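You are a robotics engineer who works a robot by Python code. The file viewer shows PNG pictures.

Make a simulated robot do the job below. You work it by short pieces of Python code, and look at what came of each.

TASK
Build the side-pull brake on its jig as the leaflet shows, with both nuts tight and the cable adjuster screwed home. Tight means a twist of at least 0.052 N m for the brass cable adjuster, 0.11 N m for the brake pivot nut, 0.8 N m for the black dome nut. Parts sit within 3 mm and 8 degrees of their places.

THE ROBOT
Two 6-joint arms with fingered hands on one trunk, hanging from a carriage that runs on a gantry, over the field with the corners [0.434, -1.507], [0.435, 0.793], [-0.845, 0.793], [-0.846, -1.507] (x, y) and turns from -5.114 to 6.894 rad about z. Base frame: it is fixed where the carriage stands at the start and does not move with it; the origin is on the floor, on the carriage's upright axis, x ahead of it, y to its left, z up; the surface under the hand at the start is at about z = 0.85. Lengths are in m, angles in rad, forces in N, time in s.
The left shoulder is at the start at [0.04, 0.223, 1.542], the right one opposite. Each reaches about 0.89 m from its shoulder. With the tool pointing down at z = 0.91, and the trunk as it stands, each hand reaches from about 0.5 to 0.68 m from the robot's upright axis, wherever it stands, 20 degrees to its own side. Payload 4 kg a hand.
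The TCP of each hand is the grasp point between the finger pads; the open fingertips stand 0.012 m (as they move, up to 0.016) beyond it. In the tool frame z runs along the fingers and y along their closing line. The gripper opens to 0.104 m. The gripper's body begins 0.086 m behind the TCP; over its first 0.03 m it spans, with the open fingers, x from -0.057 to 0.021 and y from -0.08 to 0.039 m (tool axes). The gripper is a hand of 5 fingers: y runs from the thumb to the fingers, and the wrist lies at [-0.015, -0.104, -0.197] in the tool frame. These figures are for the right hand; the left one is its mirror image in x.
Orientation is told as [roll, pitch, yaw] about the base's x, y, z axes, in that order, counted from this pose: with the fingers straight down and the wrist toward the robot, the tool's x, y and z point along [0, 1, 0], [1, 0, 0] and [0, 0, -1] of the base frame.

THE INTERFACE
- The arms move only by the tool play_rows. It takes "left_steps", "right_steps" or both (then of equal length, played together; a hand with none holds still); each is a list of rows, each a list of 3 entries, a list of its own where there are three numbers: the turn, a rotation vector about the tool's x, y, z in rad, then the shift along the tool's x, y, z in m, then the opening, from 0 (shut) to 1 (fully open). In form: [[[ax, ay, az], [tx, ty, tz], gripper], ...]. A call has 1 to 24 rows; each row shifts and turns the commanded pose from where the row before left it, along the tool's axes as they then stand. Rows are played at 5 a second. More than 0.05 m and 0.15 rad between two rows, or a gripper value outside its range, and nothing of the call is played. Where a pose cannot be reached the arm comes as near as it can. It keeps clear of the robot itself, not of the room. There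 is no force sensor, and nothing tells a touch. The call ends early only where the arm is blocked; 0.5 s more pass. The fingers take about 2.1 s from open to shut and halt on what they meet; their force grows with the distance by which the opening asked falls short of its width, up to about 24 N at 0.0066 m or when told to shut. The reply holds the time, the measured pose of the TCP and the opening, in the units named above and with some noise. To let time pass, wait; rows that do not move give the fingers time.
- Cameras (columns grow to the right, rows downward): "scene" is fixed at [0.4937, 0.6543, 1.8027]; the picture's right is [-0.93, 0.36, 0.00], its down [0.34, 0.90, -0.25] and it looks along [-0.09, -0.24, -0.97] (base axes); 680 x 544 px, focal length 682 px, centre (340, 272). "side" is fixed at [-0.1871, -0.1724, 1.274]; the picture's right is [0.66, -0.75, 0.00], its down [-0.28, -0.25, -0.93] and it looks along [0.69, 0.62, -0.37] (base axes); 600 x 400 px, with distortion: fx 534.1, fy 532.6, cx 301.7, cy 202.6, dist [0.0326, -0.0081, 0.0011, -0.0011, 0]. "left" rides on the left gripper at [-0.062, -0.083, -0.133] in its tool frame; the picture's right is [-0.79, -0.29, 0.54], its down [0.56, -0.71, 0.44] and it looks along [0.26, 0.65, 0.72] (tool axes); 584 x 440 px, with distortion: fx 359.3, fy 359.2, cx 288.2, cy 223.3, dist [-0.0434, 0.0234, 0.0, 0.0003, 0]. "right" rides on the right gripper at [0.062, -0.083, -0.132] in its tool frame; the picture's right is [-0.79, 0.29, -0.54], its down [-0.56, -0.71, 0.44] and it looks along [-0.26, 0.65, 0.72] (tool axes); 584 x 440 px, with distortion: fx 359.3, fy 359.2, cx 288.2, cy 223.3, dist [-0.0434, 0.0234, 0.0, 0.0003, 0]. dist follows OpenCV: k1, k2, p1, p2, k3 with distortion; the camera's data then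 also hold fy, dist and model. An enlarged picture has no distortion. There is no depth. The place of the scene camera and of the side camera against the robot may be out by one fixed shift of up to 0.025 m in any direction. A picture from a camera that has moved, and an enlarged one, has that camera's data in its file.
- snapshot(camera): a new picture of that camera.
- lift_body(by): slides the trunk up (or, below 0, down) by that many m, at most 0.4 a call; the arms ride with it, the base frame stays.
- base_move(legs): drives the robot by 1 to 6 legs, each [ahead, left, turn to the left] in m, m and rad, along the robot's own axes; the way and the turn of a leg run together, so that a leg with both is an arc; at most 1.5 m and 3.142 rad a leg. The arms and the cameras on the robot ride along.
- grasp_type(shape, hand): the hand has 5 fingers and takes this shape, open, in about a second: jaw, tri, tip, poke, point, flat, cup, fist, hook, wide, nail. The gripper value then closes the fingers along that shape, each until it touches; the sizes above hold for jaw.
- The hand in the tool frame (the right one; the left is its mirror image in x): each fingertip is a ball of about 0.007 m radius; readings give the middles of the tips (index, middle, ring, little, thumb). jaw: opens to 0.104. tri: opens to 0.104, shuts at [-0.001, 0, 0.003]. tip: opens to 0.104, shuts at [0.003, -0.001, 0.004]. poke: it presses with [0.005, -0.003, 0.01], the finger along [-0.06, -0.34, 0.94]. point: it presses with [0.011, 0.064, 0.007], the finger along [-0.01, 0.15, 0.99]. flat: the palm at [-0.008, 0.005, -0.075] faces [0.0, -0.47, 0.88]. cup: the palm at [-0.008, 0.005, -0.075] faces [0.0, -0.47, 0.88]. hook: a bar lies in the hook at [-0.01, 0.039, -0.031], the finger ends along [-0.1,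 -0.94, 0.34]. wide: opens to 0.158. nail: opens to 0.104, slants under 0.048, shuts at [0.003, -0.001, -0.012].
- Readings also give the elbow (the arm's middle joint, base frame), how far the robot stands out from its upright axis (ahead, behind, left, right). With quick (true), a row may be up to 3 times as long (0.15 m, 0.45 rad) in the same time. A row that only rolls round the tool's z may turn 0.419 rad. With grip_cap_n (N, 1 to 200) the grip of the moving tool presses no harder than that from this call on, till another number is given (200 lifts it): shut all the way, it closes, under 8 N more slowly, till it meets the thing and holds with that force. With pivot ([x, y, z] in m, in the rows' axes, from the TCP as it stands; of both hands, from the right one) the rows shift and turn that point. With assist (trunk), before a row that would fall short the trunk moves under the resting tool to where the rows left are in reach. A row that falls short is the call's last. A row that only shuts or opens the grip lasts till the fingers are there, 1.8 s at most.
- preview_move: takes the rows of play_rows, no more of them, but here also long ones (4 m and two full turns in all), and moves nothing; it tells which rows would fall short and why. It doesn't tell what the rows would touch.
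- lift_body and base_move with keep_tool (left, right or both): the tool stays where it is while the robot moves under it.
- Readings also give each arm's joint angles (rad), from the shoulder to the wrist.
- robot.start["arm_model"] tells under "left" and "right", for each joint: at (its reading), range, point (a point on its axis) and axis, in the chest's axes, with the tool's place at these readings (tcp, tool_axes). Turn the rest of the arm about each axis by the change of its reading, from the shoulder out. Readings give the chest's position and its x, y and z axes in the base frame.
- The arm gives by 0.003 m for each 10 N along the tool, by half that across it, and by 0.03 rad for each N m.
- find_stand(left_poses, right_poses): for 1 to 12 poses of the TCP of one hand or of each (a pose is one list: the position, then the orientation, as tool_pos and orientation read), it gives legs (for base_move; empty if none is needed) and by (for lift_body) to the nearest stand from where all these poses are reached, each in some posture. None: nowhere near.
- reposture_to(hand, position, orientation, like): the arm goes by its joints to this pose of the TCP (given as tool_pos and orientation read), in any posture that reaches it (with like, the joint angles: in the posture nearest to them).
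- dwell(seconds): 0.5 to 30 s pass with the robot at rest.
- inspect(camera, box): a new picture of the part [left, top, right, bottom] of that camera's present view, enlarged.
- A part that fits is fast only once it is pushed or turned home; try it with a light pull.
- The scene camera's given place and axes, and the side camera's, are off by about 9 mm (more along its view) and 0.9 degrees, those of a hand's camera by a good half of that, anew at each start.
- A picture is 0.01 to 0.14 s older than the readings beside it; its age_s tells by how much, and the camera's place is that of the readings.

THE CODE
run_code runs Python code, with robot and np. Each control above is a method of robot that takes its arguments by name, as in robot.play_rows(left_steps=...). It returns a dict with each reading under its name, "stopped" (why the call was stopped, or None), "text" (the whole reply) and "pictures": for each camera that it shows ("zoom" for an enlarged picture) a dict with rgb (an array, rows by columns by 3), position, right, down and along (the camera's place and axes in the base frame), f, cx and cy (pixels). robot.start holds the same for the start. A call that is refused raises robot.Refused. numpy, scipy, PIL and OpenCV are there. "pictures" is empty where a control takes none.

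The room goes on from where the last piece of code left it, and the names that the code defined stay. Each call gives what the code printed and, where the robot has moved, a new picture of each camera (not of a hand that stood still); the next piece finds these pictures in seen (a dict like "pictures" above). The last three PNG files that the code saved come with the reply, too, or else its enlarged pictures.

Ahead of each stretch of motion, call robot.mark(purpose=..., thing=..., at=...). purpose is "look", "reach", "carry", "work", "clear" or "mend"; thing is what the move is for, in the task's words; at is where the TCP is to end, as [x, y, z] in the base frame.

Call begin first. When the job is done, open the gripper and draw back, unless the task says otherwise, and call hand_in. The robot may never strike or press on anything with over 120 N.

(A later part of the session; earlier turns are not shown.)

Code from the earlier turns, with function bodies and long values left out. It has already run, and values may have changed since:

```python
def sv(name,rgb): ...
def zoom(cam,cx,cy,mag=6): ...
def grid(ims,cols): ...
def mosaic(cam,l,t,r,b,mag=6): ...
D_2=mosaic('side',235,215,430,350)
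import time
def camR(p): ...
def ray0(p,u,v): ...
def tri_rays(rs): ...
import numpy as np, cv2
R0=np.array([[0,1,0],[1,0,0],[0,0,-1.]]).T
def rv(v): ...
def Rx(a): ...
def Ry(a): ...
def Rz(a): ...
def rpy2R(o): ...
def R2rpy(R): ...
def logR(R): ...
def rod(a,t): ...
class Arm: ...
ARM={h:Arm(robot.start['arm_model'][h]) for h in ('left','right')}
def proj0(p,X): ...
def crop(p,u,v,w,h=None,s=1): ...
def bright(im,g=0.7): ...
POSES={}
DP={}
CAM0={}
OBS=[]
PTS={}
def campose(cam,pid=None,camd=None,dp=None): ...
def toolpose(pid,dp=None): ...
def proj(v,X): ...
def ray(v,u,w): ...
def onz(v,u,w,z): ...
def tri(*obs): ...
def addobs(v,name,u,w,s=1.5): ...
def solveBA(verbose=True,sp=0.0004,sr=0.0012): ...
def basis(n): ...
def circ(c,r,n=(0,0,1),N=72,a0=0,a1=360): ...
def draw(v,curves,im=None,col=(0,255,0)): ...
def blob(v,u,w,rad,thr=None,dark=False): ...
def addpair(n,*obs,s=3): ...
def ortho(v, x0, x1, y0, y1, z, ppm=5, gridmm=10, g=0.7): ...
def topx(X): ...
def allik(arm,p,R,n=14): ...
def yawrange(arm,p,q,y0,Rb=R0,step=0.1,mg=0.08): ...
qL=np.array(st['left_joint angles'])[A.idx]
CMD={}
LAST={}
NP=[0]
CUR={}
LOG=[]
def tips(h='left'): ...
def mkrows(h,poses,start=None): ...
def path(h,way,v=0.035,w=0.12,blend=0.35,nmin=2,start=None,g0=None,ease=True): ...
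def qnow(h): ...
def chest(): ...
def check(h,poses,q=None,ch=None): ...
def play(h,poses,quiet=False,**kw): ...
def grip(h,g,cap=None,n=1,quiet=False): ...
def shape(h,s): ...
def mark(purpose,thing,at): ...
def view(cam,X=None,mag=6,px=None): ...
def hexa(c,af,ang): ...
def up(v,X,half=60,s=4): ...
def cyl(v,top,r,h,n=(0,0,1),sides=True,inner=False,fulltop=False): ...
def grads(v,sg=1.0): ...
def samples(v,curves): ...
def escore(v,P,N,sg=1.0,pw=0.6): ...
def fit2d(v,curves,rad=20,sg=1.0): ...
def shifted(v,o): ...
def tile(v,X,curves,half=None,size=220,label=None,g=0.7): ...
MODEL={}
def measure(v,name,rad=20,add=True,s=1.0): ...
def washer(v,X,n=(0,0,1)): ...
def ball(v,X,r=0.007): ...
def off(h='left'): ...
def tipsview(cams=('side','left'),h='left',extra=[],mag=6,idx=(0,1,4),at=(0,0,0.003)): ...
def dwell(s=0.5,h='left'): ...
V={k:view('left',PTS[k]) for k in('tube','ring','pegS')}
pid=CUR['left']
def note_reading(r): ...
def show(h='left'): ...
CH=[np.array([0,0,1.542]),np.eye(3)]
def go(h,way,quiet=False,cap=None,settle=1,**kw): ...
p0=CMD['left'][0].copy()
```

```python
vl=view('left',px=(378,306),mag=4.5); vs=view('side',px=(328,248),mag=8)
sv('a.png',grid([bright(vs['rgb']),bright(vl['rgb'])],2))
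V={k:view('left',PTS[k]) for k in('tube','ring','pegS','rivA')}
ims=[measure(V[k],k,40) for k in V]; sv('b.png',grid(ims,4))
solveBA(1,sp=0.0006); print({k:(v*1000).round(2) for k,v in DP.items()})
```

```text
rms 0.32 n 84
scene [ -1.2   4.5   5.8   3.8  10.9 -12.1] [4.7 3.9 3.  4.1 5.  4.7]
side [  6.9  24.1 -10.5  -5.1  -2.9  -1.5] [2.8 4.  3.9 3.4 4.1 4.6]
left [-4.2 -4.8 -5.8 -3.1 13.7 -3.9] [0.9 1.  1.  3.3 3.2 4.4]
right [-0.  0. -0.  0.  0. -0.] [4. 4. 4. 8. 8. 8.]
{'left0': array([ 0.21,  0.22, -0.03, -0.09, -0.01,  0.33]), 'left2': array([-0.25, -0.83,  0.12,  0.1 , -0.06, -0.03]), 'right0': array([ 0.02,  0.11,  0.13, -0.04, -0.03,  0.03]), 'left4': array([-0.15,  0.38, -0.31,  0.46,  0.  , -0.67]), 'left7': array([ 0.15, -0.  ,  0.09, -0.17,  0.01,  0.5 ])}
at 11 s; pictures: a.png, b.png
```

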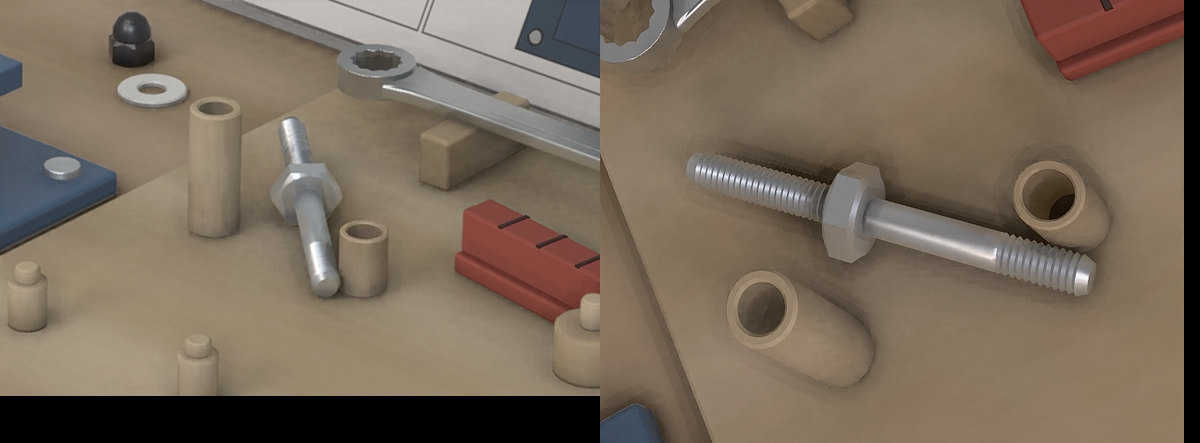

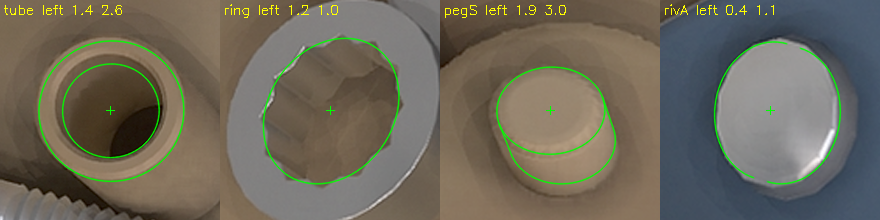

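```python
e1,_=tri((vs,325,286),(vl,490,275)); e2,_=tri((vs,290,126),(vl,91,168)); cc,_=tri((vs,306,192),(vl,254,212))
print(e1,e2,cc,np.linalg.norm(e1-e2),np.linalg.norm(e1-cc))
tt=tri((vs,215,106),(vl,162,306)); print('tall tube',tt, PTS['tube'])
print('tray z',tri((vs,62,167),(vl,0,0))[1], onz(vs,215,228,0.858), onz(vs,363,287,0.858))
mark('mend','brake centre bolt',CMD['left'][0])
r=shape('left','tip'); print(tips())
ps=path('left',[(None,None,0.3)]); play('left',ps+[ps[-1]]*3); print(tips())
vv=tipsview(at=(0,0,-0.01),mag=4)
```

```text
[0.4251 0.3211 0.8613] [0.4682 0.3659 0.8675] [0.4487 0.3457 0.8655] 0.06254870290687503 0.034394123957610115
tall tube (array([0.434 , 0.3585, 0.8867]), array([0.16, 0.16])) [0.4341 0.3191 0.8705]
tray z [37.45 37.45] [0.4346 0.3586 0.858 ] [0.4346 0.319  0.858 ]
[[-0.0098  0.0531  0.005 ]
 [ 0.01   -0.0052 -0.0447]
 [ 0.0261 -0.0074 -0.0566]
 [ 0.0422 -0.0096 -0.0644]
 [ 0.     -0.0549  0.0026]]
left9 t 17.1 cmd [0.4342 0.3585 0.9541] rpy [ 0.   0.1 -0.1] w 0.0322 | read-cmd [-0.5 -0.1 -0.2] fk-cmd [0.3 0.  0.6] rot [ 0.  1. -1.] 
[[-0.0071  0.0225  0.0045]
 [ 0.0103 -0.004  -0.0474]
 [ 0.0265 -0.0078 -0.0545]
 [ 0.0415 -0.01   -0.0625]
 [ 0.0005 -0.023   0.0027]]
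at 17 s; pictures: scene, left, side, a.png
```

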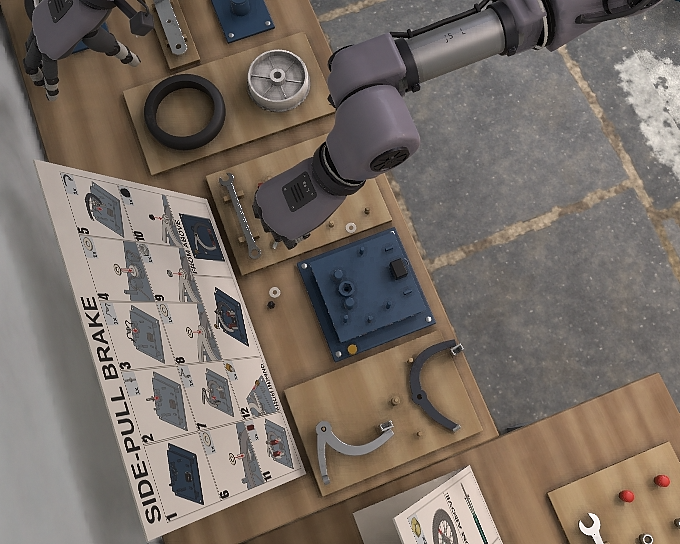

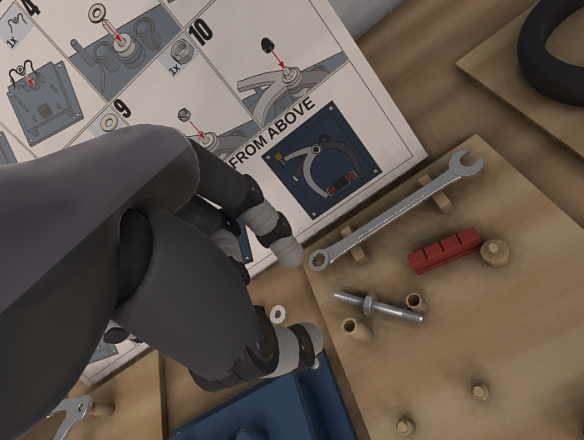

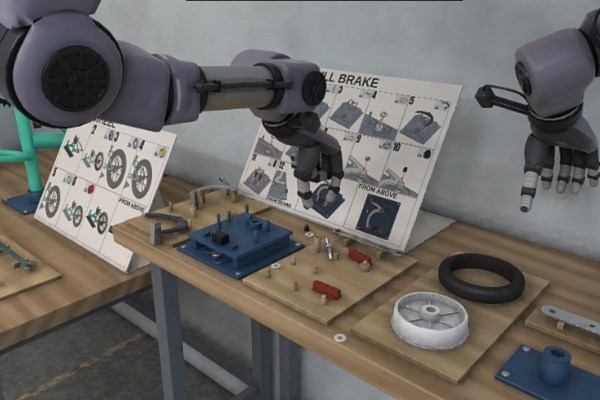

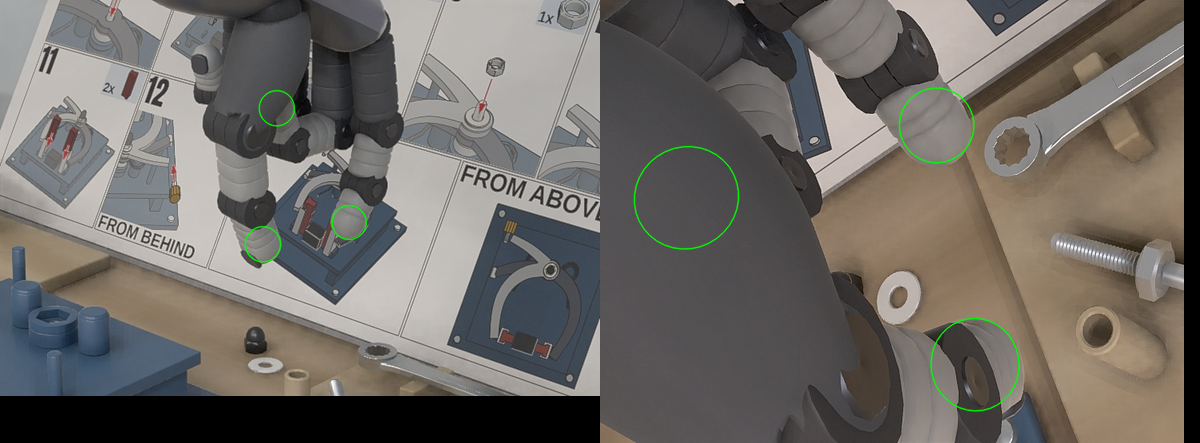

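```python
def unit(v): v=np.asarray(v,float); return v/np.linalg.norm(v)
def frame(a,b):
    a=unit(a); b=unit(b-a*(a@b)); return np.array([a,b,np.cross(a,b)]).T
# refine bolt axis by edge fit in both views
def boltcurves(v,c,u):
    # c collar centre, u unit vector to the upper end
    return cyl(v,c+u*0.021,0.003,0.016,u)[2:]+cyl(v,c+u*0.033,0.0028,0.010,u)[2:]+cyl(v,c-u*0.006,0.0028,0.020,u)[2:]+[circ(c+u*0.0345,0.0021,u,24)]
ub=unit(e1-e2); cb=e2+ub*((cc-e2)@ub)
sv('a.png',grid([draw(v,boltcurves(v,cb,ub)+[circ(cb+ub*0.0022,0.0065,ub),circ(cb-ub*0.0022,0.0065,ub)],bright(v['rgb'])) for v in (vs,vl)],2))
print(cb,ub)
PA=unit([-0.0065,0.0185,0.0012]); PC=np.array([-0.003,-0.0005,0.0038])
def pinchR(lat,app):
    # pinch axis (thumb->index) along lat, fingers pointing along app
    return frame(np.array(lat,float),np.array(app,float))@frame(PA,np.array([0,0,1.])).T
uh=unit([ub[0],ub[1],0]); lat=np.array([-0.72,0.694,0]); lat=unit(lat-uh*(lat@uh))
for tilt in (25,30,35):
    t=np.radians(tilt); Rg=pinchR(lat,-uh*np.sin(t)+np.array([0,0,-np.cos(t)]))
    G=cb+ub*0.0135; G[2]=0.8655; pg=G-Rg@PC
    ps=path('left',[(pg+[0,0,0.07],Rg,0.13),(pg,Rg,0.13)]); ck=check('left',ps)
    print(tilt,np.degrees(R2rpy(Rg)),pg,None if ck is None else (ck[0][-1].round(2),ck[1]))
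    print('  low points',[(pg+Rg@np.array(k)).round(3) for k in ([0.058,-0.01,-0.06],[0.058,0.03,-0.05],[0.058,0.0,-0.1])])
    if ck is None: continue
    ut=Rg.T@ub
    Rup=rv(unit(np.cross(ub,[0,0,1]))*np.arccos(ub[2]))@Rg
    for yw in range(-240,61,30):
        Rp=Rz(np.radians(yw))@Rup; pp=PTS['boss']+[0,0,0.045]-Rp@PC
        ps=path('left',[(pg+[0,0,0.09],Rg,0),(pg+[0,0.05,0.09],rv(0.5*logR(Rup@Rg.T)+[0,0,0])@Rg if abs(yw)<100 else Rz(np.radians(yw/2))@rv(0.5*logR(Rup@Rg.T))@Rg,0),(pp+[0,0,0.02],Rp,0),(pp-[0,0,0.03],Rp,0)],start=(pg,Rg))
        import io,contextlib
        with contextlib.redirect_stdout(io.StringIO()): c2=check('left',ps,q=ck[0][-1])
        if c2 is not None and tilt==30: print('   yaw',yw,c2[0][-1].round(2),round(c2[1],2),'cam',(pp+Rp@CAM0['left'][0]).round(3),'wrist',(pp+Rp@[0.015,-0.104,-0.197]).round(3))
```

```text
[0.4488 0.3457 0.8647] [-0.6899 -0.717  -0.0995]
IK fails at 23 [0.437  0.3327 0.9328] [ 0.35 -0.12  0.82 -0.66 -1.63  3.  ]
25 [-24.7522   5.0406 155.1318] [0.437  0.3324 0.8676] None
  low points [array([0.411, 0.259, 0.899]), array([0.377, 0.279, 0.886]), array([0.392, 0.249, 0.934])]
IK fails at 23 [0.4369 0.3326 0.9325] [ 0.32 -0.14  0.83 -0.73 -1.58  3.  ]
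30 [-29.5104   6.6518 154.6468] [0.4369 0.3323 0.8673] None
  low points [array([0.409, 0.257, 0.892]), array([0.376, 0.278, 0.879]), array([0.388, 0.245, 0.925])]
IK fails at 22 [0.4367 0.3334 0.9377] [ 0.25 -0.16  0.89 -0.86 -1.52  3.  ]
35 [-34.2995   8.2172 154.0267] [0.4368 0.3322 0.8669] None
  low points [array([0.408, 0.255, 0.885]), array([0.376, 0.277, 0.871]), array([0.385, 0.242, 0.916])]
at 17 s; pictures: a.png
```

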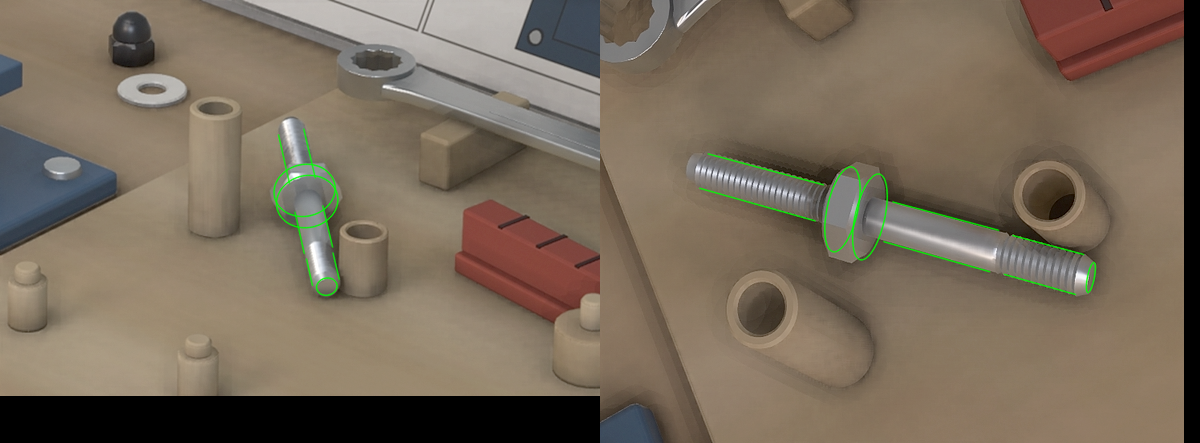

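```python
def quiet(f,*a,**k):
    with contextlib.redirect_stdout(io.StringIO()): return f(*a,**k)
for sgn,tilts in ((1,(30,)),(-1,(35,45))):
  for tilt in tilts:
    t=np.radians(tilt); Rg=pinchR(sgn*lat,-uh*np.sin(t)+np.array([0,0,-np.cos(t)])); G=cb+ub*0.0135; G[2]=0.8655; pg=G-Rg@PC
    print('sgn',sgn,'tilt',tilt,np.degrees(R2rpy(Rg)).round(0),'wrist',(pg+Rg@[0.015,-0.104,-0.197]).round(3),'cam',(pg+Rg@CAM0['left'][0]).round(3))
    for dz in (0.05,0,-0.1):
        print('  dz',dz,[q.round(2) for q in allik(ARM['left'],pg-[0,0,1.542+dz],Rg,30)])
    Rup=rv(unit(np.cross(ub,[0,0,1]))*np.arccos(ub[2]))@Rg
    for yw in range(-180,180,30):
        Rp=Rz(np.radians(yw))@Rup; pp=PTS['boss']+[0,0,0.02]-Rp@PC
        print('    yaw',yw,'wrist',(pp+Rp@[0.015,-0.104,-0.197]).round(2),'cam',(pp+Rp@CAM0['left'][0]).round(2),[q.round(2) for q in allik(ARM['left'],pp-[0,0,1.542],Rp,12)])
```

```text
sgn 1 tilt 30 [-30.   7. 155.] wrist [0.466 0.197 1.042] cam [0.491 0.294 1.019]
  dz 0.05 []
  dz 0 [array([ 0.49,  0.04,  0.56,  2.55,  1.44, -0.07])]
  dz -0.1 [array([ 0.26,  0.05,  1.28,  2.54,  1.85, -0.34])]
    yaw -180 wrist [0.18 0.41 0.98] cam [0.24 0.4  0.89] [array([-0.23,  0.24,  1.02,  0.26,  0.63, -0.99])]
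    yaw -150 wrist [0.24 0.31 0.98] cam [0.29 0.33 0.89] [array([-0.18,  0.14,  1.25,  1.28,  0.68, -1.96]), array([-0.13,  0.23,  0.83, -2.19, -0.8 ,  1.73])]
    yaw -120 wrist [0.33 0.25 0.98] cam [0.37 0.3  0.89] [array([ 0.1 ,  0.05,  1.  ,  1.55,  1.14, -2.14]), array([ 0.16,  0.07,  0.48, -1.78, -1.17,  1.5 ])]
    yaw -90 wrist [0.45 0.25 0.98] cam [0.46 0.31 0.89] []
    yaw -60 wrist [0.55 0.31 0.98] cam [0.53 0.36 0.89] []
    yaw -30 wrist [0.6  0.4  0.98] cam [0.56 0.44 0.89] []
    yaw 0 wrist [0.61 0.52 0.98] cam [0.55 0.53 0.89] []
    yaw 30 wrist [0.55 0.61 0.98] cam [0.5  0.6  0.89] []
    yaw 60 wrist [0.45 0.67 0.98] cam [0.42 0.63 0.89] []
    yaw 90 wrist [0.34 0.67 0.98] cam [0.33 0.62 0.89] []
    yaw 120 wrist [0.24 0.62 0.98] cam [0.26 0.57 0.89] []
    yaw 150 wrist [0.19 0.52 0.98] cam [0.23 0.49 0.89] [array([ 0.08,  0.4 ,  0.23, -0.46,  1.32, -0.53]), array([ 0.  ,  0.58,  0.56,  2.71, -1.16,  2.87])]
sgn -1 tilt 35 [ 33. -14. -30.] wrist [0.269 0.326 1.015] cam [0.293 0.281 0.925]
  dz 0.05 [array([-0.04,  0.23,  1.03,  2.06, -0.12, -2.51]), array([ 0.  ,  0.07,  0.76, -0.11,  0.27, -0.49])]
  dz 0 [array([-0.14,  0.09,  1.08, -0.31,  0.09, -0.27]), array([-0.15,  0.09,  1.25,  0.43, -0.07, -0.99])]
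  dz -0.1 [array([-0.28,  0.44,  1.53, -2.65,  0.22,  2.44]), array([-0.29,  0.12,  1.65,  0.07, -0.33, -0.61])]
    yaw -180 wrist [0.37 0.27 1.02] cam [0.39 0.36 1.05] [array([ 0.13,  0.02,  0.74, -1.06, -1.23, -2.62]), array([0.09, 0.16, 1.13, 2.29, 1.38, 0.18])]
    yaw -150 wrist [0.47 0.28 1.02] cam [0.44 0.38 1.05] []
    yaw -120 wrist [0.55 0.34 1.02] cam [0.48 0.41 1.05] []
    yaw -90 wrist [0.59 0.44 1.02] cam [0.49 0.46 1.05] []
    yaw -60 wrist [0.58 0.54 1.02] cam [0.48 0.51 1.05] []
    yaw -30 wrist [0.52 0.62 1.02] cam [0.45 0.55 1.05] []
    yaw 0 wrist [0.42 0.66 1.02] cam [0.4  0.56 1.05] []
    yaw 30 wrist [0.32 0.65 1.02] cam [0.35 0.55 1.05] []
    yaw 60 wrist [0.24 0.59 1.02] cam [0.31 0.52 1.05] [array([ 0.39,  0.63,  0.13,  2.08, -1.07, -0.73]), array([ 0.14,  0.64,  0.57,  2.1 , -0.92, -0.51])]
    yaw 90 wrist [0.2  0.49 1.02] cam [0.3  0.47 1.05] [array([-0.28,  0.57,  1.25,  1.91, -0.13,  0.14]), array([-0.23,  0.41,  0.94, -0.31,  0.3 ,  2.18])]
    yaw 120 wrist [0.21 0.39 1.02] cam [0.31 0.42 1.05] [array([-0.29,  0.37,  1.02, -1.66, -0.32, -2.45]), array([-0.31,  0.47,  1.4 ,  2.44,  0.44, -0.22])]
    yaw 150 wrist [0.27 0.31 1.02] cam [0.34 0.38 1.05] [array([-0.18,  0.27,  1.39,  2.33,  0.96, -0.06]), array([-0.15,  0.13,  1.01, -1.22, -0.81, -2.79])]
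sgn -1 tilt 45 [ 43. -16. -32.] wrist [0.252 0.309 0.99 ] cam [0.288 0.275 0.9  ]
  dz 0.05 [array([ 0.04,  0.04,  0.65,  0.1 ,  0.47, -0.82])]
  dz 0 [array([-0.15,  0.05,  1.13,  0.29,  0.18, -1.  ])]
  dz -0.1 [array([-0.31,  0.35,  1.43, -2.34, -0.03,  1.92])]
    yaw -180 wrist [0.38 0.28 1.05] cam [0.41 0.38 1.06] [array([ 0.1 ,  0.21,  1.19,  2.47,  1.46, -0.01]), array([ 0.13,  0.04,  0.86, -0.87, -1.3 , -2.87])]
    yaw -150 wrist [0.47 0.3  1.05] cam [0.45 0.4  1.06] [array([0.54, 0.2 , 0.48, 2.59, 1.56, 0.43])]
    yaw -120 wrist [0.54 0.36 1.05] cam [0.47 0.44 1.06] []
    yaw -90 wrist [0.58 0.45 1.05] cam [0.48 0.48 1.06] []
    yaw -60 wrist [0.56 0.54 1.05] cam [0.46 0.52 1.06] []
    yaw -30 wrist [0.5  0.61 1.05] cam [0.42 0.54 1.06] []
    yaw 0 wrist [0.41 0.64 1.05] cam [0.38 0.55 1.06] []
    yaw 30 wrist [0.32 0.63 1.05] cam [0.34 0.53 1.06] []
    yaw 60 wrist [0.24 0.57 1.05] cam [0.32 0.49 1.06] [array([-0.09,  0.66,  1.02,  1.85, -0.63, -0.2 ])]
    yaw 90 wrist [0.21 0.48 1.05] cam [0.31 0.45 1.06] [array([-0.3 ,  0.43,  1.28,  0.39, -0.13,  1.41]), array([-0.28,  0.44,  1.05, -0.62,  0.1 ,  2.41])]
    yaw 120 wrist [0.23 0.39 1.05] cam [0.33 0.41 1.06] [array([-0.29,  0.29,  1.17, -0.99, -0.42,  3.  ]), array([-0.3 ,  0.51,  1.44,  2.74,  0.59, -0.57])]
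    yaw 150 wrist [0.29 0.31 1.05] cam [0.37 0.39 1.06] [array([-0.16,  0.31,  1.44,  2.53,  1.08, -0.3 ])]
at 17 s; pictures: none, as the robot has not moved
```

```python
lib5=r'''
def seg(a,b,r,n=5): return [np.r_[p,r] for p in np.linspace(np.array(a,float),np.array(b,float),n)]
def handspheres(w,shape='tip'):
    h=w/2+0.007; S={}
    S['index']=seg([-0.007,h,0.004],[-0.008,h+0.008,-0.011],0.0075,4)+seg([-0.008,h+0.008,-0.011],[-0.009,0.030+h*0.35,-0.035],0.009,4)+seg([-0.009,0.030+h*0.35,-0.035],[-0.011,0.028,-0.083],0.011)
    S['thumb']=seg([0,-h-0.001,0.003],[0,-h-0.008,-0.016],0.0085,4)+seg([0,-h-0.008,-0.016],[0,-0.024-h*0.5,-0.046],0.0105,4)+seg([0,-0.024-h*0.5,-0.046],[-0.003,-0.042,-0.09],0.015)
    if shape in('tip','nail'): S['middle']=seg([0.011,0.028,-0.083],[0.011,0.033,-0.043],0.011)+seg([0.011,0.033,-0.043],[0.010,-0.004,-0.046],0.009)
    else: S['middle']=[s+[0.018,0,0,0] for s in S['index']]
    S['ring']=seg([0.03,0.026,-0.087],[0.029,0.03,-0.05],0.011)+seg([0.029,0.03,-0.05],[0.0265,-0.008,-0.055],0.009)
    S['little']=seg([0.047,0.02,-0.093],[0.046,0.023,-0.06],0.011)+seg([0.046,0.023,-0.06],[0.0415,-0.01,-0.0625],0.009)
    S['palm']=[np.array([x,y,z,0.018]) for x in(-0.004,0.018,0.04) for y,z in((0.021,-0.095),(-0.005,-0.11),(-0.03,-0.125),(-0.055,-0.13))]
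    S['cam']=[np.array([-0.068,-0.093,-0.143,0.026])]
    S['wrist']=[np.array([0.015,-0.104,-0.197,0.058]),np.array([0.015,-0.066,-0.146,0.042])]
    return {k:np.array(v) for k,v in S.items()}
SCN={}
def sdf(o,P):
    if o[0]=='box':
        lo,hi=np.array(o[1]),np.array(o[2]); q=np.maximum(lo-P,P-hi); return np.linalg.norm(np.maximum(q,0),axis=1)+np.minimum(q.max(1),0)
    if o[0]=='cyl':
        q=np.stack([np.hypot(P[:,0]-o[1],P[:,1]-o[2])-o[3],P[:,2]-o[4]],1); return np.linalg.norm(np.maximum(q,0),axis=1)+np.minimum(q.max(1),0)
    if o[0]=='cap':
        a,b=np.array(o[1]),np.array(o[2]); t=np.clip((P-a)@(b-a)/((b-a)@(b-a)),0,1); return np.linalg.norm(P-a-t[:,None]*(b-a),axis=1)-o[3]
    if o[0]=='obox':
        return sdf(('box',-np.array(o[3]),np.array(o[3])),(P-o[1])@o[2])
def clear(p,R,w,shape='tip',skip=(),top=3,h='left'):
    out=[]
    for k,S in handspheres(w,shape).items():
        Q=S[:,:3]*([1,1,1] if h=='left' else [-1,1,1]); P=p+Q@R.T
        for n,o in SCN.items():
            if n in skip or (k,n) in skip: continue
            out.append((round(float((sdf(o,P)-S[:,3]).min()*1000),1),k,n))
    return sorted(out)[:top]
def clearpath(ps,shape='tip',skip=(),top=3):
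    best={}
    for i,(p,R,g) in enumerate(ps):
        for d,k,n in clear(p,R,g*0.104,shape,skip,6):
            if (k,n) not in best or d<best[k,n][0]: best[k,n]=(d,k,n,i)
    return sorted(best.values())[:top]
'''
open('lib5.py','w').write(lib5); exec(lib5)
bx,by,bz=PTS['boss']; print(PTS['boss'])
def build_scene():
    bx,by,bz=PTS['boss']; zt=bz-0.0437
    SCN.update(table=('box',[0.272,-1.0,zt-0.03],[0.72,0.722,zt]),trayA=('box',[bx-0.104,0.205,zt],[0.525,0.386,zt+0.008]),trayB=('box',[bx-0.105,0.56,zt],[0.525,0.708,zt+0.008]),
      base=('box',[bx-0.105,by-0.069,zt],[bx+0.049,by+0.085,zt+0.006]),deck=('box',[bx-0.094,by-0.056,bz-0.016],[bx+0.034,by+0.0665,bz-0.011]),
      railR=('box',[bx-0.09,by-0.051,zt],[bx+0.03,by-0.041,bz-0.016]),railL=('box',[bx-0.09,by+0.052,zt],[bx+0.03,by+0.062,bz-0.016]),
      boss=('cyl',bx,by,0.011,bz),bigR=('cyl',bx+0.004,by-0.0215,0.007,bz+0.0075),bigL=('cyl',bx+0.004,by+0.0215,0.007,bz+0.0075),
      block=('box',[bx-0.087,by-0.0125,bz-0.011],[bx-0.069,by+0.0125,bz+0.005]),
      wall=('box',[0.72,-1,0],[1,1,3]),adj=('cyl',*PTS['adj'][:2],0.0068,PTS['adj'][2]))
    for k in('post1','post2','post3','post4'): SCN[k]=('cyl',*PTS[k][:2],0.0027,PTS[k][2])
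    SCN['tubeS']=('cyl',*PTS['tube'][:2],0.0048,PTS['tube'][2]); SCN['tubeT']=('cyl',0.4342,0.3586,0.0048,0.8867)
    SCN['pegS']=('cyl',*PTS['pegS'][:2],0.008,PTS['pegS'][2]); SCN['pegD']=('cyl',*PTS['pegD'][:2],0.0055,PTS['pegD'][2]); SCN['pegD2']=('cyl',*PTS['pegD2'][:2],0.003,PTS['pegD2'][2])
    for i,(u,w) in enumerate(((197,324),(350,250),(480,306),(358,399),(535,481))):
        X=onz(D_2,u,w,PTS['peg1'][2]); SCN['peg%d'%i]=('cyl',X[0],X[1],0.0042,X[2])
    a=np.array([0.535,0.463,0.85]); b=np.array([0.687,0.463,1.115]); Rl=frame(b-a,np.array([0,1.,0]))
    SCN['leaflet']=('obox',(a+b)/2,Rl,[np.linalg.norm(b-a)/2,0.213,0.003])
    a=np.array([0.304,0.97,0.724]); b=np.array([0.454,0.97,0.986]); Rl=frame(b-a,np.array([0,1.,0]))
    SCN['leaflet2']=('obox',(a+b)/2,Rl,[np.linalg.norm(b-a)/2,0.215,0.003])
build_scene()
pa=[onz(D_2,u,w,0.8725) for u,w in ((693,203),(806,255),(478,393),(624,447))]; print(np.array(pa))
SCN['padB']=('cap',pa[0]-[0,0,0.006],pa[1]-[0,0,0.006],0.007); SCN['padF']=('cap',pa[2]-[0,0,0.006],pa[3]-[0,0,0.006],0.007)
SCN['wrench']=('cap',[0.495,0.364,0.871],[0.495,0.245,0.871],0.008)
for tilt in (30,35,40,45):
  for s in (0.012,0.0135):
    t=np.radians(tilt); Rg=pinchR(-lat,-uh*np.sin(t)+np.array([0,0,-np.cos(t)])); G=cb+ub*s; G[2]=0.8658; pg=G-Rg@PC
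    print(tilt,s,clear(pg,Rg,0.013,skip=('trayA',)),clear(pg,Rg,0.006,skip=('trayA',)))
  Rup=rv(unit(np.cross(ub,[0,0,1]))*np.arccos(ub[2]))@Rg
  for yw in (60,90,120,150):
    Rp=Rz(np.radians(yw))@Rup; pp=PTS['boss']+[0,0,0.0135-0.002+0.003]-Rp@PC
    print('    yaw',yw,clear(pp,Rp,0.012))
```

```text
[0.3947 0.4639 0.8947]
[[0.4573 0.3074 0.8725]
 [0.4529 0.2672 0.8725]
 [0.3404 0.2848 0.8725]
 [0.3442 0.2433 0.8725]]
30 0.012 [(0.4, 'thumb', 'tubeT'), (2.8, 'index', 'padB'), (5.4, 'thumb', 'table')] [(1.2, 'thumb', 'tubeT'), (3.6, 'index', 'tubeS'), (4.3, 'index', 'padB')]
30 0.0135 [(1.8, 'thumb', 'tubeT'), (2.6, 'index', 'padB'), (4.6, 'index', 'tubeS')] [(2.2, 'index', 'tubeS'), (2.4, 'thumb', 'tubeT'), (4.1, 'index', 'padB')]
    yaw 60 [(-0.8, 'index', 'post4'), (0.1, 'ring', 'post3'), (0.4, 'ring', 'deck')]
    yaw 90 [(-8.4, 'little', 'deck'), (-8.0, 'ring', 'post2'), (-4.0, 'middle', 'post3')]
    yaw 120 [(-15.3, 'little', 'block'), (-8.4, 'little', 'deck'), (-7.0, 'middle', 'post2')]
    yaw 150 [(-11.8, 'ring', 'block'), (-8.4, 'little', 'deck'), (-3.1, 'little', 'block')]
35 0.012 [(0.3, 'thumb', 'tubeT'), (2.1, 'index', 'padB'), (5.2, 'thumb', 'table')] [(1.2, 'thumb', 'tubeT'), (3.1, 'index', 'tubeS'), (3.7, 'index', 'padB')]
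35 0.0135 [(1.7, 'thumb', 'tubeT'), (2.0, 'index', 'padB'), (4.2, 'index', 'tubeS')] [(1.8, 'index', 'tubeS'), (2.4, 'thumb', 'tubeT'), (3.6, 'index', 'padB')]
    yaw 60 [(1.5, 'ring', 'post3'), (1.9, 'index', 'post4'), (3.5, 'ring', 'post2')]
    yaw 90 [(-7.7, 'ring', 'post2'), (-1.3, 'little', 'deck'), (-0.8, 'middle', 'post3')]
    yaw 120 [(-8.5, 'little', 'block'), (-6.7, 'middle', 'post2'), (-1.3, 'little', 'deck')]
    yaw 150 [(-9.8, 'ring', 'block'), (-2.6, 'little', 'block'), (-1.3, 'little', 'deck')]
40 0.012 [(0.2, 'thumb', 'tubeT'), (1.5, 'index', 'padB'), (5.0, 'index', 'tubeS')] [(1.1, 'thumb', 'tubeT'), (2.3, 'index', 'tubeS'), (3.1, 'index', 'padB')]
40 0.0135 [(1.4, 'index', 'padB'), (1.6, 'thumb', 'tubeT'), (3.8, 'index', 'tubeS')] [(1.3, 'index', 'tubeS'), (2.4, 'thumb', 'tubeT'), (3.2, 'index', 'padB')]
    yaw 60 [(4.1, 'index', 'post4'), (4.2, 'ring', 'post3'), (5.0, 'index', 'bigL')]
    yaw 90 [(-5.3, 'ring', 'post2'), (0.9, 'index', 'bigL'), (3.1, 'middle', 'post3')]
    yaw 120 [(-4.5, 'little', 'block'), (-3.7, 'middle', 'post2'), (-0.7, 'index', 'bigL')]
    yaw 150 [(-3.9, 'ring', 'block'), (-2.3, 'little', 'block'), (-0.0, 'thumb', 'bigR')]
45 0.012 [(0.1, 'thumb', 'tubeT'), (0.8, 'index', 'padB'), (4.4, 'index', 'tubeS')] [(1.1, 'thumb', 'tubeT'), (1.5, 'index', 'tubeS'), (2.6, 'index', 'padB')]
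45 0.0135 [(0.9, 'index', 'padB'), (1.5, 'thumb', 'tubeT'), (3.4, 'index', 'tubeS')] [(0.5, 'index', 'tubeS'), (2.4, 'thumb', 'tubeT'), (2.7, 'index', 'padB')]
    yaw 60 [(5.5, 'index', 'bigL'), (6.2, 'index', 'post4'), (7.2, 'index', 'boss')]
    yaw 90 [(-1.5, 'ring', 'post2'), (0.9, 'index', 'bigL'), (4.3, 'thumb', 'bigR')]
    yaw 120 [(-0.6, 'index', 'bigL'), (0.3, 'thumb', 'bigR'), (0.5, 'middle', 'post2')]
    yaw 150 [(-0.1, 'thumb', 'bigR'), (1.1, 'index', 'bigL'), (1.1, 'little', 'block')]
at 17 s; pictures: none, as the robot has not moved
```

```python
t=np.radians(40); Rg=pinchR(-lat,-uh*np.sin(t)+np.array([0,0,-np.cos(t)])); G=cb+ub*0.0135; G[2]=0.8658; pg=G-Rg@PC
Rup=rv(unit(np.cross(ub,[0,0,1]))*np.arccos(ub[2]))@Rg
def cond(h,Q):
    s=[]
    for q in Q:
        J=ARM[h].jac(q)[2].copy(); J[3:]*=0.3; s.append(np.linalg.svd(J,compute_uv=False)[-1])
    return np.array(s)
def evalpath(ps,base,q0,h='left'):
    ch=(np.array([base[0],base[1],1.542+base[2]]),Rz(base[3] if len(base)>3 else 0))
    ck=quiet(check,h,ps,q=q0,ch=ch)
    if ck is None: return None
    return ck[0],ck[1],cond(h,ck[0]).min(),np.abs(np.diff(ck[0],axis=0)).max()
def boltpath(yw):
    Rp=Rz(np.radians(yw))@Rup; pp=PTS['boss']+[0,0,0.0145]-Rp@PC
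    return path('left',[(pg+[0,0,0.05],Rg,0.13),(pg,Rg,0.13),(pg+[0,0,0.07],Rg,0),(pp+[0,0,0.06],Rp,0),(pp,Rp,0)])
BP={yw:boltpath(yw) for yw in (45,75,105)}
for base in [(x,y,z) for x in(0,0.05,0.1) for y in (0,0.1,0.16) for z in(0,-0.05,-0.1)]:
    out=[]
    for yw in BP:
        e=evalpath(BP[yw],base,qnow('left')); out.append(None if e is None else (round(e[1],2),round(e[2],3),round(e[3],2)))
    p=PTS['boss']+[0,0,0.03]-[base[0],base[1],1.542+base[2]]; q,ok=ARM['left'].ik(p,R0,qnow('left'),80)
    print(base,out,np.degrees(yawrange(ARM['left'],p,q,0)).round() if ok else None)
```

```text
Traceback (most recent call last):
  File "code29", line 21, in <module>
    e=evalpath(BP[yw],base,qnow('left')); out.append(None if e is None else (round(e[1],2),round(e[2],3),round(e[3],2)))
  File "code29", line 11, in evalpath
    ck=quiet(check,h,ps,q=q0,ch=ch)
  File "code27", line 3, in quiet
    with contextlib.redirect_stdout(io.StringIO()): return f(*a,**k)
         ^^^^^^^^^^
NameError: name 'contextlib' is not defined. Did you forget to import 'contextlib'?
at 17 s; pictures: none, as the robot has not moved
```

```python
import io,contextlib
for base in [(x,y,z) for x in(0,0.05,0.1) for y in (0,0.1,0.16) for z in(0,-0.05,-0.1)]:
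    out=[]
    for yw in BP:
        e=evalpath(BP[yw],base,qnow('left')); out.append(None if e is None else (float(round(e[1],2)),float(round(e[2],3)),float(round(e[3],2))))
    p=PTS['boss']+[0,0,0.03]-[base[0],base[1],1.542+base[2]]; q,ok=ARM['left'].ik(p,R0,qnow('left'),80)
    print(base,out,np.degrees(yawrange(ARM['left'],p,q,0)).round() if ok else None)
```

```text
(0, 0, 0) [None, None, None] [-97. 172.]
(0, 0, -0.05) [None, None, None] [-143.  155.]
(0, 0, -0.1) [(0.49, 0.046, 0.23), (0.49, 0.029, 0.26), (0.33, 0.033, 0.21)] [-109.  126.]
(0, 0.1, 0) [None, None, None] [-155.  166.]
(0, 0.1, -0.05) [None, None, None] [-120.  138.]
(0, 0.1, -0.1) [(0.17, 0.035, 0.2), (0.17, 0.032, 0.15), (0.16, 0.036, 0.19)] [-109.  120.]
(0, 0.16, 0) [(0.05, 0.012, 1.58), (0.04, 0.002, 1.06), None] [-160.  160.]
(0, 0.16, -0.05) [(0.04, 0.004, 1.29), (0.05, 0.004, 1.6), (0.05, 0.005, 0.99)] [-115.  138.]
(0, 0.16, -0.1) [None, None, None] [-109.  120.]
(0.05, 0, 0) [None, None, None] [-149.  178.]
(0.05, 0, -0.05) [None, None, None] [-126.  143.]
(0.05, 0, -0.1) [(0.45, 0.023, 0.49), None, None] [-115.  120.]
(0.05, 0.1, 0) [None, None, None] [-138.  160.]
(0.05, 0.1, -0.05) [None, None, None] [-120.  132.]
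(0.05, 0.1, -0.1) [(0.14, 0.034, 0.32), (0.14, 0.032, 0.2), (0.14, 0.029, 0.24)] [-115.  115.]
(0.05, 0.16, 0) [None, None, None] [-132.  155.]
(0.05, 0.16, -0.05) [None, None, None] [-115.  132.]
(0.05, 0.16, -0.1) [None, None, None] [-109.  120.]
(0.1, 0, 0) [None, None, None] [-149.  172.]
(0.1, 0, -0.05) [None, None, None] [-126.  138.]
(0.1, 0, -0.1) [None, None, None] [-126.  120.]
(0.1, 0.1, 0) [None, None, None] [-132.  149.]
(0.1, 0.1, -0.05) [None, None, None] [-126.  132.]
(0.1, 0.1, -0.1) [(0.12, 0.008, 0.92), None, None] [-120.  115.]
(0.1, 0.16, 0) [None, None, None] [-132.  149.]
(0.1, 0.16, -0.05) [None, None, None] [-120.  132.]
(0.1, 0.16, -0.1) [None, None, None] [-115.  120.]
at 17 s; pictures: none, as the robot has not moved
```

```python
cs=campose('side')[0]
def sight(base,X):
    # clearance of the trunk column from the side camera's line to X
    t=np.linspace(0,0.6,60)[:,None]; P=cs+t*(np.asarray(X)-cs)
    q=np.stack([np.hypot(P[:,0]-base[0],P[:,1]-base[1])-0.066,1.258+base[2]-P[:,2]],1)
    return (np.linalg.norm(np.maximum(q,0),axis=1)+np.minimum(q.max(1),0)).min()
def thin(ps,k=2): return ps[::k]+[ps[-1]]
BPs={yw:thin(boltpath(yw)) for yw in (30,60,90)}
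res=[];t0=time.time()
for x in(-0.05,0,0.05,0.1,0.15):
 for y in (-0.1,-0.05,0,0.05,0.1,0.15,0.2):
  for z in(-0.04,-0.08,-0.12,-0.16):
   s=min(sight((x,y,z),X) for X in(PTS['boss']+[0,0,0.05],G+[0,0,0.03],[0.32,0.5,0.93]))
   if s<0: continue
   for hd in (0,0.35):
    base=(x,y,z,hd); out=[]
    for yw in BPs:
        e=evalpath(BPs[yw],base,qnow('left'))
        if e is None: break
        out.append((round(e[1],2),round(e[2],3)))
    if len(out)==3: res.append((min(o[1] for o in out),min(o[0] for o in out),base,round(s,3)))
for r_ in sorted(res,reverse=True)[:25]: print(r_)
print(time.time()-t0)
```

```text
(np.float64(0.084), np.float64(0.04), (0.1, 0.05, -0.12, 0.35), np.float64(0.003))
(np.float64(0.075), np.float64(0.09), (0.1, 0.05, -0.08, 0.35), np.float64(0.03))
(np.float64(0.072), np.float64(0.25), (0.1, 0, -0.12, 0.35), np.float64(0.003))
(np.float64(0.066), np.float64(0.08), (0.15, 0.05, -0.12, 0.35), np.float64(0.027))
(np.float64(0.065), np.float64(0.13), (0.15, 0.05, -0.08, 0.35), np.float64(0.061))
(np.float64(0.062), np.float64(0.31), (0.15, 0, -0.12, 0.35), np.float64(0.035))
(np.float64(0.061), np.float64(0.37), (0.1, -0.05, -0.16, 0.35), np.float64(0.029))
(np.float64(0.059), np.float64(0.07), (0.05, 0.05, -0.08, 0.35), np.float64(0.007))
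(np.float64(0.053), np.float64(0.33), (0.15, 0, -0.08, 0.35), np.float64(0.064))
(np.float64(0.052), np.float64(0.17), (0.15, 0.05, -0.04, 0.35), np.float64(0.091))
(np.float64(0.052), np.float64(0.13), (0.1, 0.05, -0.04, 0.35), np.float64(0.064))
(np.float64(0.048), np.float64(0.38), (0.15, -0.05, -0.12, 0.35), np.float64(0.063))
(np.float64(0.048), np.float64(0.27), (0.1, 0, -0.08, 0.35), np.float64(0.036))
(np.float64(0.045), np.float64(0.21), (0.15, 0, -0.16, 0.35), np.float64(0.02))
(np.float64(0.034), np.float64(0.44), (0.1, -0.05, -0.12, 0.35), np.float64(0.03))
(np.float64(0.033), np.float64(0.34), (0.15, 0, -0.04, 0.35), np.float64(0.097))
(np.float64(0.032), np.float64(0.02), (-0.05, 0.15, -0.12, 0), np.float64(0.014))
(np.float64(0.031), np.float64(0.27), (0.15, -0.05, -0.16, 0.35), np.float64(0.06))
(np.float64(0.025), np.float64(0.35), (0.15, -0.1, -0.16, 0.35), np.float64(0.099))
(np.float64(0.017), np.float64(0.48), (0.15, -0.05, -0.08, 0.35), np.float64(0.08))
(np.float64(0.012), np.float64(0.02), (-0.05, 0.2, -0.04, 0), np.float64(0.095))
(np.float64(0.011), np.float64(0.21), (-0.05, 0.1, -0.08, 0), np.float64(0.008))
(np.float64(0.008), np.float64(0.18), (0, 0.1, -0.08, 0), np.float64(0.009))
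(np.float64(0.006), np.float64(0.08), (-0.05, 0.15, -0.08, 0), np.float64(0.035))
2.547833204269409
at 17 s; pictures: none, as the robot has not moved
```

```python
def okpose(p,R,base):
    c=np.array([base[0],base[1],1.542+base[2]]);Rc=Rz(base[3])
    q,ok=ARM['left'].ik(Rc.T@(np.array(p)-c),Rc.T@R,qL,80)
    return float(round(min(ARM['left'].margin(q),q[2]-0.3),2)) if ok else None
KP={'w1':([0.489,0.423,0.85],0),'w3':([0.28,0.19,0.85],0),'w3b':([0.28,0.19,0.85],-0.7),'dark':([0.355,0.63,0.87],0.3),'light':([0.48,0.65,0.89],0.6),'wr':([0.495,0.3,0.875],0)}
for base in [(0.1,0,-0.1,0.35),(0.1,0.03,-0.1,0.2),(0.12,0.03,-0.1,0.25),(0.12,0.05,-0.1,0.1),(0.1,0.05,-0.1,0.15),(0.12,0.08,-0.1,0.0),(0.12,0.08,-0.11,0.1),(0.1,0.1,-0.1,0.0)]:
    es=[evalpath(BPs[yw],base,qnow('left')) for yw in BPs]
    s=min(sight(base,X) for X in(PTS['boss']+[0,0,0.05],G+[0,0,0.03],[0.32,0.5,0.93]))
    Rc=Rz(base[3]);p=Rc.T@(PTS['boss']+[0,0,0.03]-[base[0],base[1],1.542]); q,ok=ARM['left'].ik(p,Rc.T@R0,qL,80)
    print(base,'sight %.3f'%s,[None if e is None else (float(round(e[1],2)),float(round(e[2],3))) for e in es],{k:okpose(v[0],Rz(v[1])@R0,base) for k,v in KP.items()},np.degrees(yawrange(ARM['left'],p,q,0,Rc.T@R0)).round())
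```

```text
(0.1, 0, -0.1, 0.35) sight 0.019 [(0.26, 0.062), (0.26, 0.081), (0.26, 0.07)] {'w1': 0.47, 'w3': None, 'w3b': 0.15, 'dark': 0.99, 'light': 0.71, 'wr': 0.16} [-115.  183.]
(0.1, 0.03, -0.1, 0.2) sight 0.020 [(0.27, 0.078), (0.27, 0.045), (0.27, 0.058)] {'w1': 0.56, 'w3': None, 'w3b': 0.12, 'dark': 0.81, 'light': 0.9, 'wr': 0.21} [-149.  178.]
(0.12, 0.03, -0.1, 0.25) sight 0.029 [(0.25, 0.08), (0.25, 0.051), (0.25, 0.061)] {'w1': 0.53, 'w3': None, 'w3b': 0.11, 'dark': 0.83, 'light': 0.87, 'wr': 0.17} [-132.  183.]
(0.12, 0.05, -0.1, 0.1) sight 0.027 [(0.27, 0.054), None, None] {'w1': 0.63, 'w3': None, 'w3b': 0.1, 'dark': 0.51, 'light': 0.99, 'wr': 0.24} [-132.  160.]
(0.1, 0.05, -0.1, 0.15) sight 0.014 [(0.23, 0.074), (0.23, 0.033), (0.23, 0.051)] {'w1': 0.56, 'w3': None, 'w3b': 0.07, 'dark': 0.69, 'light': 0.94, 'wr': 0.19} [-132.  172.]
(0.12, 0.08, -0.1, 0.0) sight 0.022 [(0.2, 0.023), None, None] {'w1': 0.64, 'w3': None, 'w3b': 0.01, 'dark': 0.31, 'light': 0.78, 'wr': 0.22} [-138.  149.]
(0.12, 0.08, -0.11, 0.1) sight 0.013 [(0.13, 0.056), (0.13, 0.024), (0.13, 0.005)] {'w1': 0.54, 'w3': None, 'w3b': None, 'dark': 0.46, 'light': 0.94, 'wr': 0.13} [-126.  155.]
(0.1, 0.1, -0.1, 0.0) sight 0.014 [(0.12, 0.036), (0.12, 0.017), None] {'w1': 0.57, 'w3': None, 'w3b': None, 'dark': 0.38, 'light': 0.85, 'wr': 0.17} [-132.  149.]
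at 17 s; pictures: none, as the robot has not moved
```

```python
ok_all=True
for h in('right','left'):
    q=qnow(h)
    for f in np.linspace(0,2,21):
        a=min(f,1); b=(0.098*a,0.021*a,-0.1*max(f-1,0),0.22*a); Rc=Rz(b[3])
        q,ok=ARM[h].ik(Rc.T@(CMD[h][0]-[b[0],b[1],1.542+b[2]]),Rc.T@CMD[h][1],q,40); ok_all&=ok
    print(h,ok_all,q.round(2))
if ok_all:
    mark('mend','brake centre bolt',CMD['left'][0])
    r=robot.base_move(legs=[[0.10,0.01,0.22]],keep_tool='both'); note_reading(r); print(r['text'])
    r=robot.lift_body(by=-0.10,keep_tool='both'); note_reading(r); print(r['text'])
```

```text
right False [ 2.03 -0.4   0.03  2.79  1.05 -2.21]
left False [-0.22  0.04  2.08  0.17 -1.23 -0.2 ]
at 17 s; pictures: none, as the robot has not moved
```

```python
NB=(0.098,0.021,-0.1,0.22); Rc=Rz(NB[3]); cN=np.array([NB[0],NB[1],1.542+NB[2]])
qn=np.array([-0.2,0.1,1.6,0,-0.7,0])
for P in ([0.47,0.08,1.0],[0.46,0.03,1.0],[0.5,0.05,1.0],[0.46,0.0,1.02]):
  for yw in (80,95):
    for pit in (0,):
        R=Rz(np.radians(yw))@R0; P=np.array(P); c=P+R@CAM0['right'][0]; Rk=R@CAM0['right'][1]
        px=[]
        for X in (PTS['boss']+[0,0,0.03],[0.3,0.55,0.86],[0.3,0.4,0.86],[0.44,0.55,0.92]):
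            Y=(X-c)@Rk; px.append((int(288+359*Y[0]/Y[2]),int(223+359*Y[1]/Y[2])))
        sols=allik(ARM['right'],Rc.T@(P-cN),Rc.T@R,20)
        print(P,yw,'cam',c.round(2),px,[q.round(2) for q in sols])
```

```text
[0.47 0.08 1.  ] 80 cam [0.4  0.01 1.13] [(247, -6), (177, -36), (132, 13), (288, -7)] [array([-0.05, -0.17,  1.92, -2.71,  1.62,  2.01])]
[0.47 0.08 1.  ] 95 cam [ 0.42 -0.01  1.13] [(317, 44), (262, 15), (214, 47), (356, 49)] [array([ 0.03, -0.15,  1.83, -2.64,  1.74,  1.82])]
[0.46 0.03 1.  ] 80 cam [ 0.39 -0.04  1.13] [(263, -17), (195, -44), (158, 0), (299, -17)] [array([-0.1 ,  0.01,  1.99, -2.55,  1.6 ,  2.07])]
[0.46 0.03 1.  ] 95 cam [ 0.41 -0.06  1.13] [(334, 37), (280, 11), (238, 40), (368, 43)] [array([-0.02,  0.01,  1.89, -2.48,  1.73,  1.86])]
[0.5  0.05 1.  ] 80 cam [ 0.43 -0.02  1.13] [(231, -33), (164, -59), (117, -15), (273, -30)] [array([ 0.03, -0.03,  1.85, -2.58,  1.6 ,  2.06])]
[0.5  0.05 1.  ] 95 cam [ 0.45 -0.04  1.13] [(307, 20), (255, -4), (206, 23), (346, 29)] [array([ 0.1 , -0.03,  1.76, -2.52,  1.72,  1.84])]
[0.46 0.   1.02] 80 cam [ 0.39 -0.07  1.15] [(260, -12), (197, -38), (162, 4), (294, -12)] [array([-0.09,  0.13,  2.04, -2.43,  1.62,  2.16])]
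[0.46 0.   1.02] 95 cam [ 0.41 -0.09  1.15] [(331, 42), (280, 16), (241, 45), (363, 47)] [array([-0.01,  0.12,  1.95, -2.37,  1.76,  1.93])]
at 17 s; pictures: none, as the robot has not moved
```

```python
for P,yw,pit in (([0.47,0.06,1.0],95,0),([0.47,0.04,1.0],90,-10),([0.47,0.03,1.0],100,-10),([0.48,0.0,1.0],100,-10)):
    R=Rz(np.radians(yw))@Ry(np.radians(pit))@R0; P=np.array(P)
    c=P+R@CAM0['right'][0]; Y=(PTS['boss']+[0,0,0.03]-c)@(R@CAM0['right'][1])
    Pp=Rc.T@(P-cN)+[0,0,1.542]; Rp=Rc.T@R
    ps=path('right',[([0.56,0.05,1.05],Rz(0.2)@R0,1.0),(Pp,Rp,1.0)],v=0.04,w=0.13)
    ck=check('right',ps)
    print(P,yw,'cam',c.round(2),(int(288+359*Y[0]/Y[2]),int(223+359*Y[1]/Y[2])),Pp,len(ps),None if ck is None else (ck[0][-1],ck[1]),[q.round(2) for q in allik(ARM['right'],Pp-[0,0,1.542],Rp,30)])
    r=robot.preview_move(right_steps=mkrows('right',ps)); print(r['text'])
```

```text
IK fails at 0 [0.6094 0.0747 0.9913] [ 1.53 -0.4   0.03  1.39  0.54 -0.95]
[0.47 0.06 1.  ] 95 cam [ 0.42 -0.03  1.13] (322, 39) [ 0.3715 -0.0431  1.1   ] 14 None [array([ 0.02, -0.08,  1.84, -2.58,  1.74,  1.84])]
right hand would fall short: row 1, 2, 3, 4, 5, 6, 7, 8, 9, 10, 11, 12, 13, 14 (row 1: joint 2, 3 at its end (1 is at the shoulder); short by 0.01 m and 0.017 rad; another posture of the arm reaches the last pose; with assist the robot looks for a place from which the rows are in reach)
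right fingertips at the last pose, as now bent (base frame): [[0.368, 0.016, 1.097], [0.389, 0.014, 1.096], [0.41, 0.011, 1.1], [0.433, 0.004, 1.118], [0.364, -0.102, 1.097]]
IK fails at 0 [0.6098 0.0749 0.9908] [ 1.53 -0.4   0.03  1.42  0.52 -0.98]
[0.47 0.04 1.  ] 90 cam [ 0.41 -0.06  1.12] (271, 64) [ 0.3672 -0.0626  1.1   ] 14 None [array([-0.05,  0.07,  1.83, -2.28,  1.54,  1.89]), array([-0.06, -0.32,  2.1 ,  0.51, -1.83, -1.21])]
right hand would fall short: row 1, 2, 3, 4, 5, 6, 7, 8, 9, 10, 11, 12, 13, 14 (row 1: joint 2, 3 at its end (1 is at the shoulder); short by 0.009 m and 0.017 rad; another posture of the arm reaches the last pose; with assist the robot looks for a place from which the rows are in reach)
right fingertips at the last pose, as now bent (base frame): [[0.369, -0.004, 1.107], [0.39, -0.008, 1.106], [0.41, -0.013, 1.11], [0.432, -0.025, 1.127], [0.354, -0.119, 1.087]]
IK fails at 0 [0.6096 0.0748 0.9911] [ 1.53 -0.4   0.03  1.4   0.53 -0.96]
[0.47 0.03 1.  ] 100 cam [ 0.43 -0.08  1.12] (314, 94) [ 0.365  -0.0724  1.1   ] 15 None [array([-0.  , -0.24,  2.05,  0.62, -1.94, -1.27]), array([ 0.01,  0.09,  1.76, -2.22,  1.66,  1.76])]
right hand would fall short: row 1, 2, 3, 4, 5, 6, 7, 8, 9, 10, 11, 12, 13, 14, 15 (row 1: joint 2, 3 at its end (1 is at the shoulder); short by 0.009 m and 0.017 rad; another posture of the arm reaches the last pose; with assist the robot looks for a place from which the rows are in reach)
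right fingertips at the last pose, as now bent (base frame): [[0.357, -0.014, 1.107], [0.378, -0.014, 1.106], [0.399, -0.016, 1.11], [0.422, -0.024, 1.127], [0.362, -0.13, 1.087]]
IK fails at 0 [0.6096 0.0748 0.9911] [ 1.53 -0.4   0.03  1.4   0.53 -0.96]
[0.48 0.   1.  ] 100 cam [ 0.44 -0.11  1.12] (315, 86) [ 0.3682 -0.1039  1.1   ] 15 None [array([-0.  , -0.1 ,  2.07,  0.77, -1.9 , -1.2 ]), array([ 0.02,  0.19,  1.73, -2.13,  1.64,  1.76])]
right hand would fall short: row 1, 2, 3, 4, 5, 6, 7, 8, 9, 10, 11, 12, 13, 14, 15 (row 1: joint 2, 3 at its end (1 is at the shoulder); short by 0.009 m and 0.017 rad; another posture of the arm reaches the last pose; with assist the robot looks for a place from which the rows are in reach)
right fingertips at the last pose, as now bent (base frame): [[0.36, -0.046, 1.107], [0.381, -0.045, 1.106], [0.402, -0.047, 1.11], [0.426, -0.055, 1.127], [0.366, -0.161, 1.087]]
at 17 s; pictures: scene, side
```

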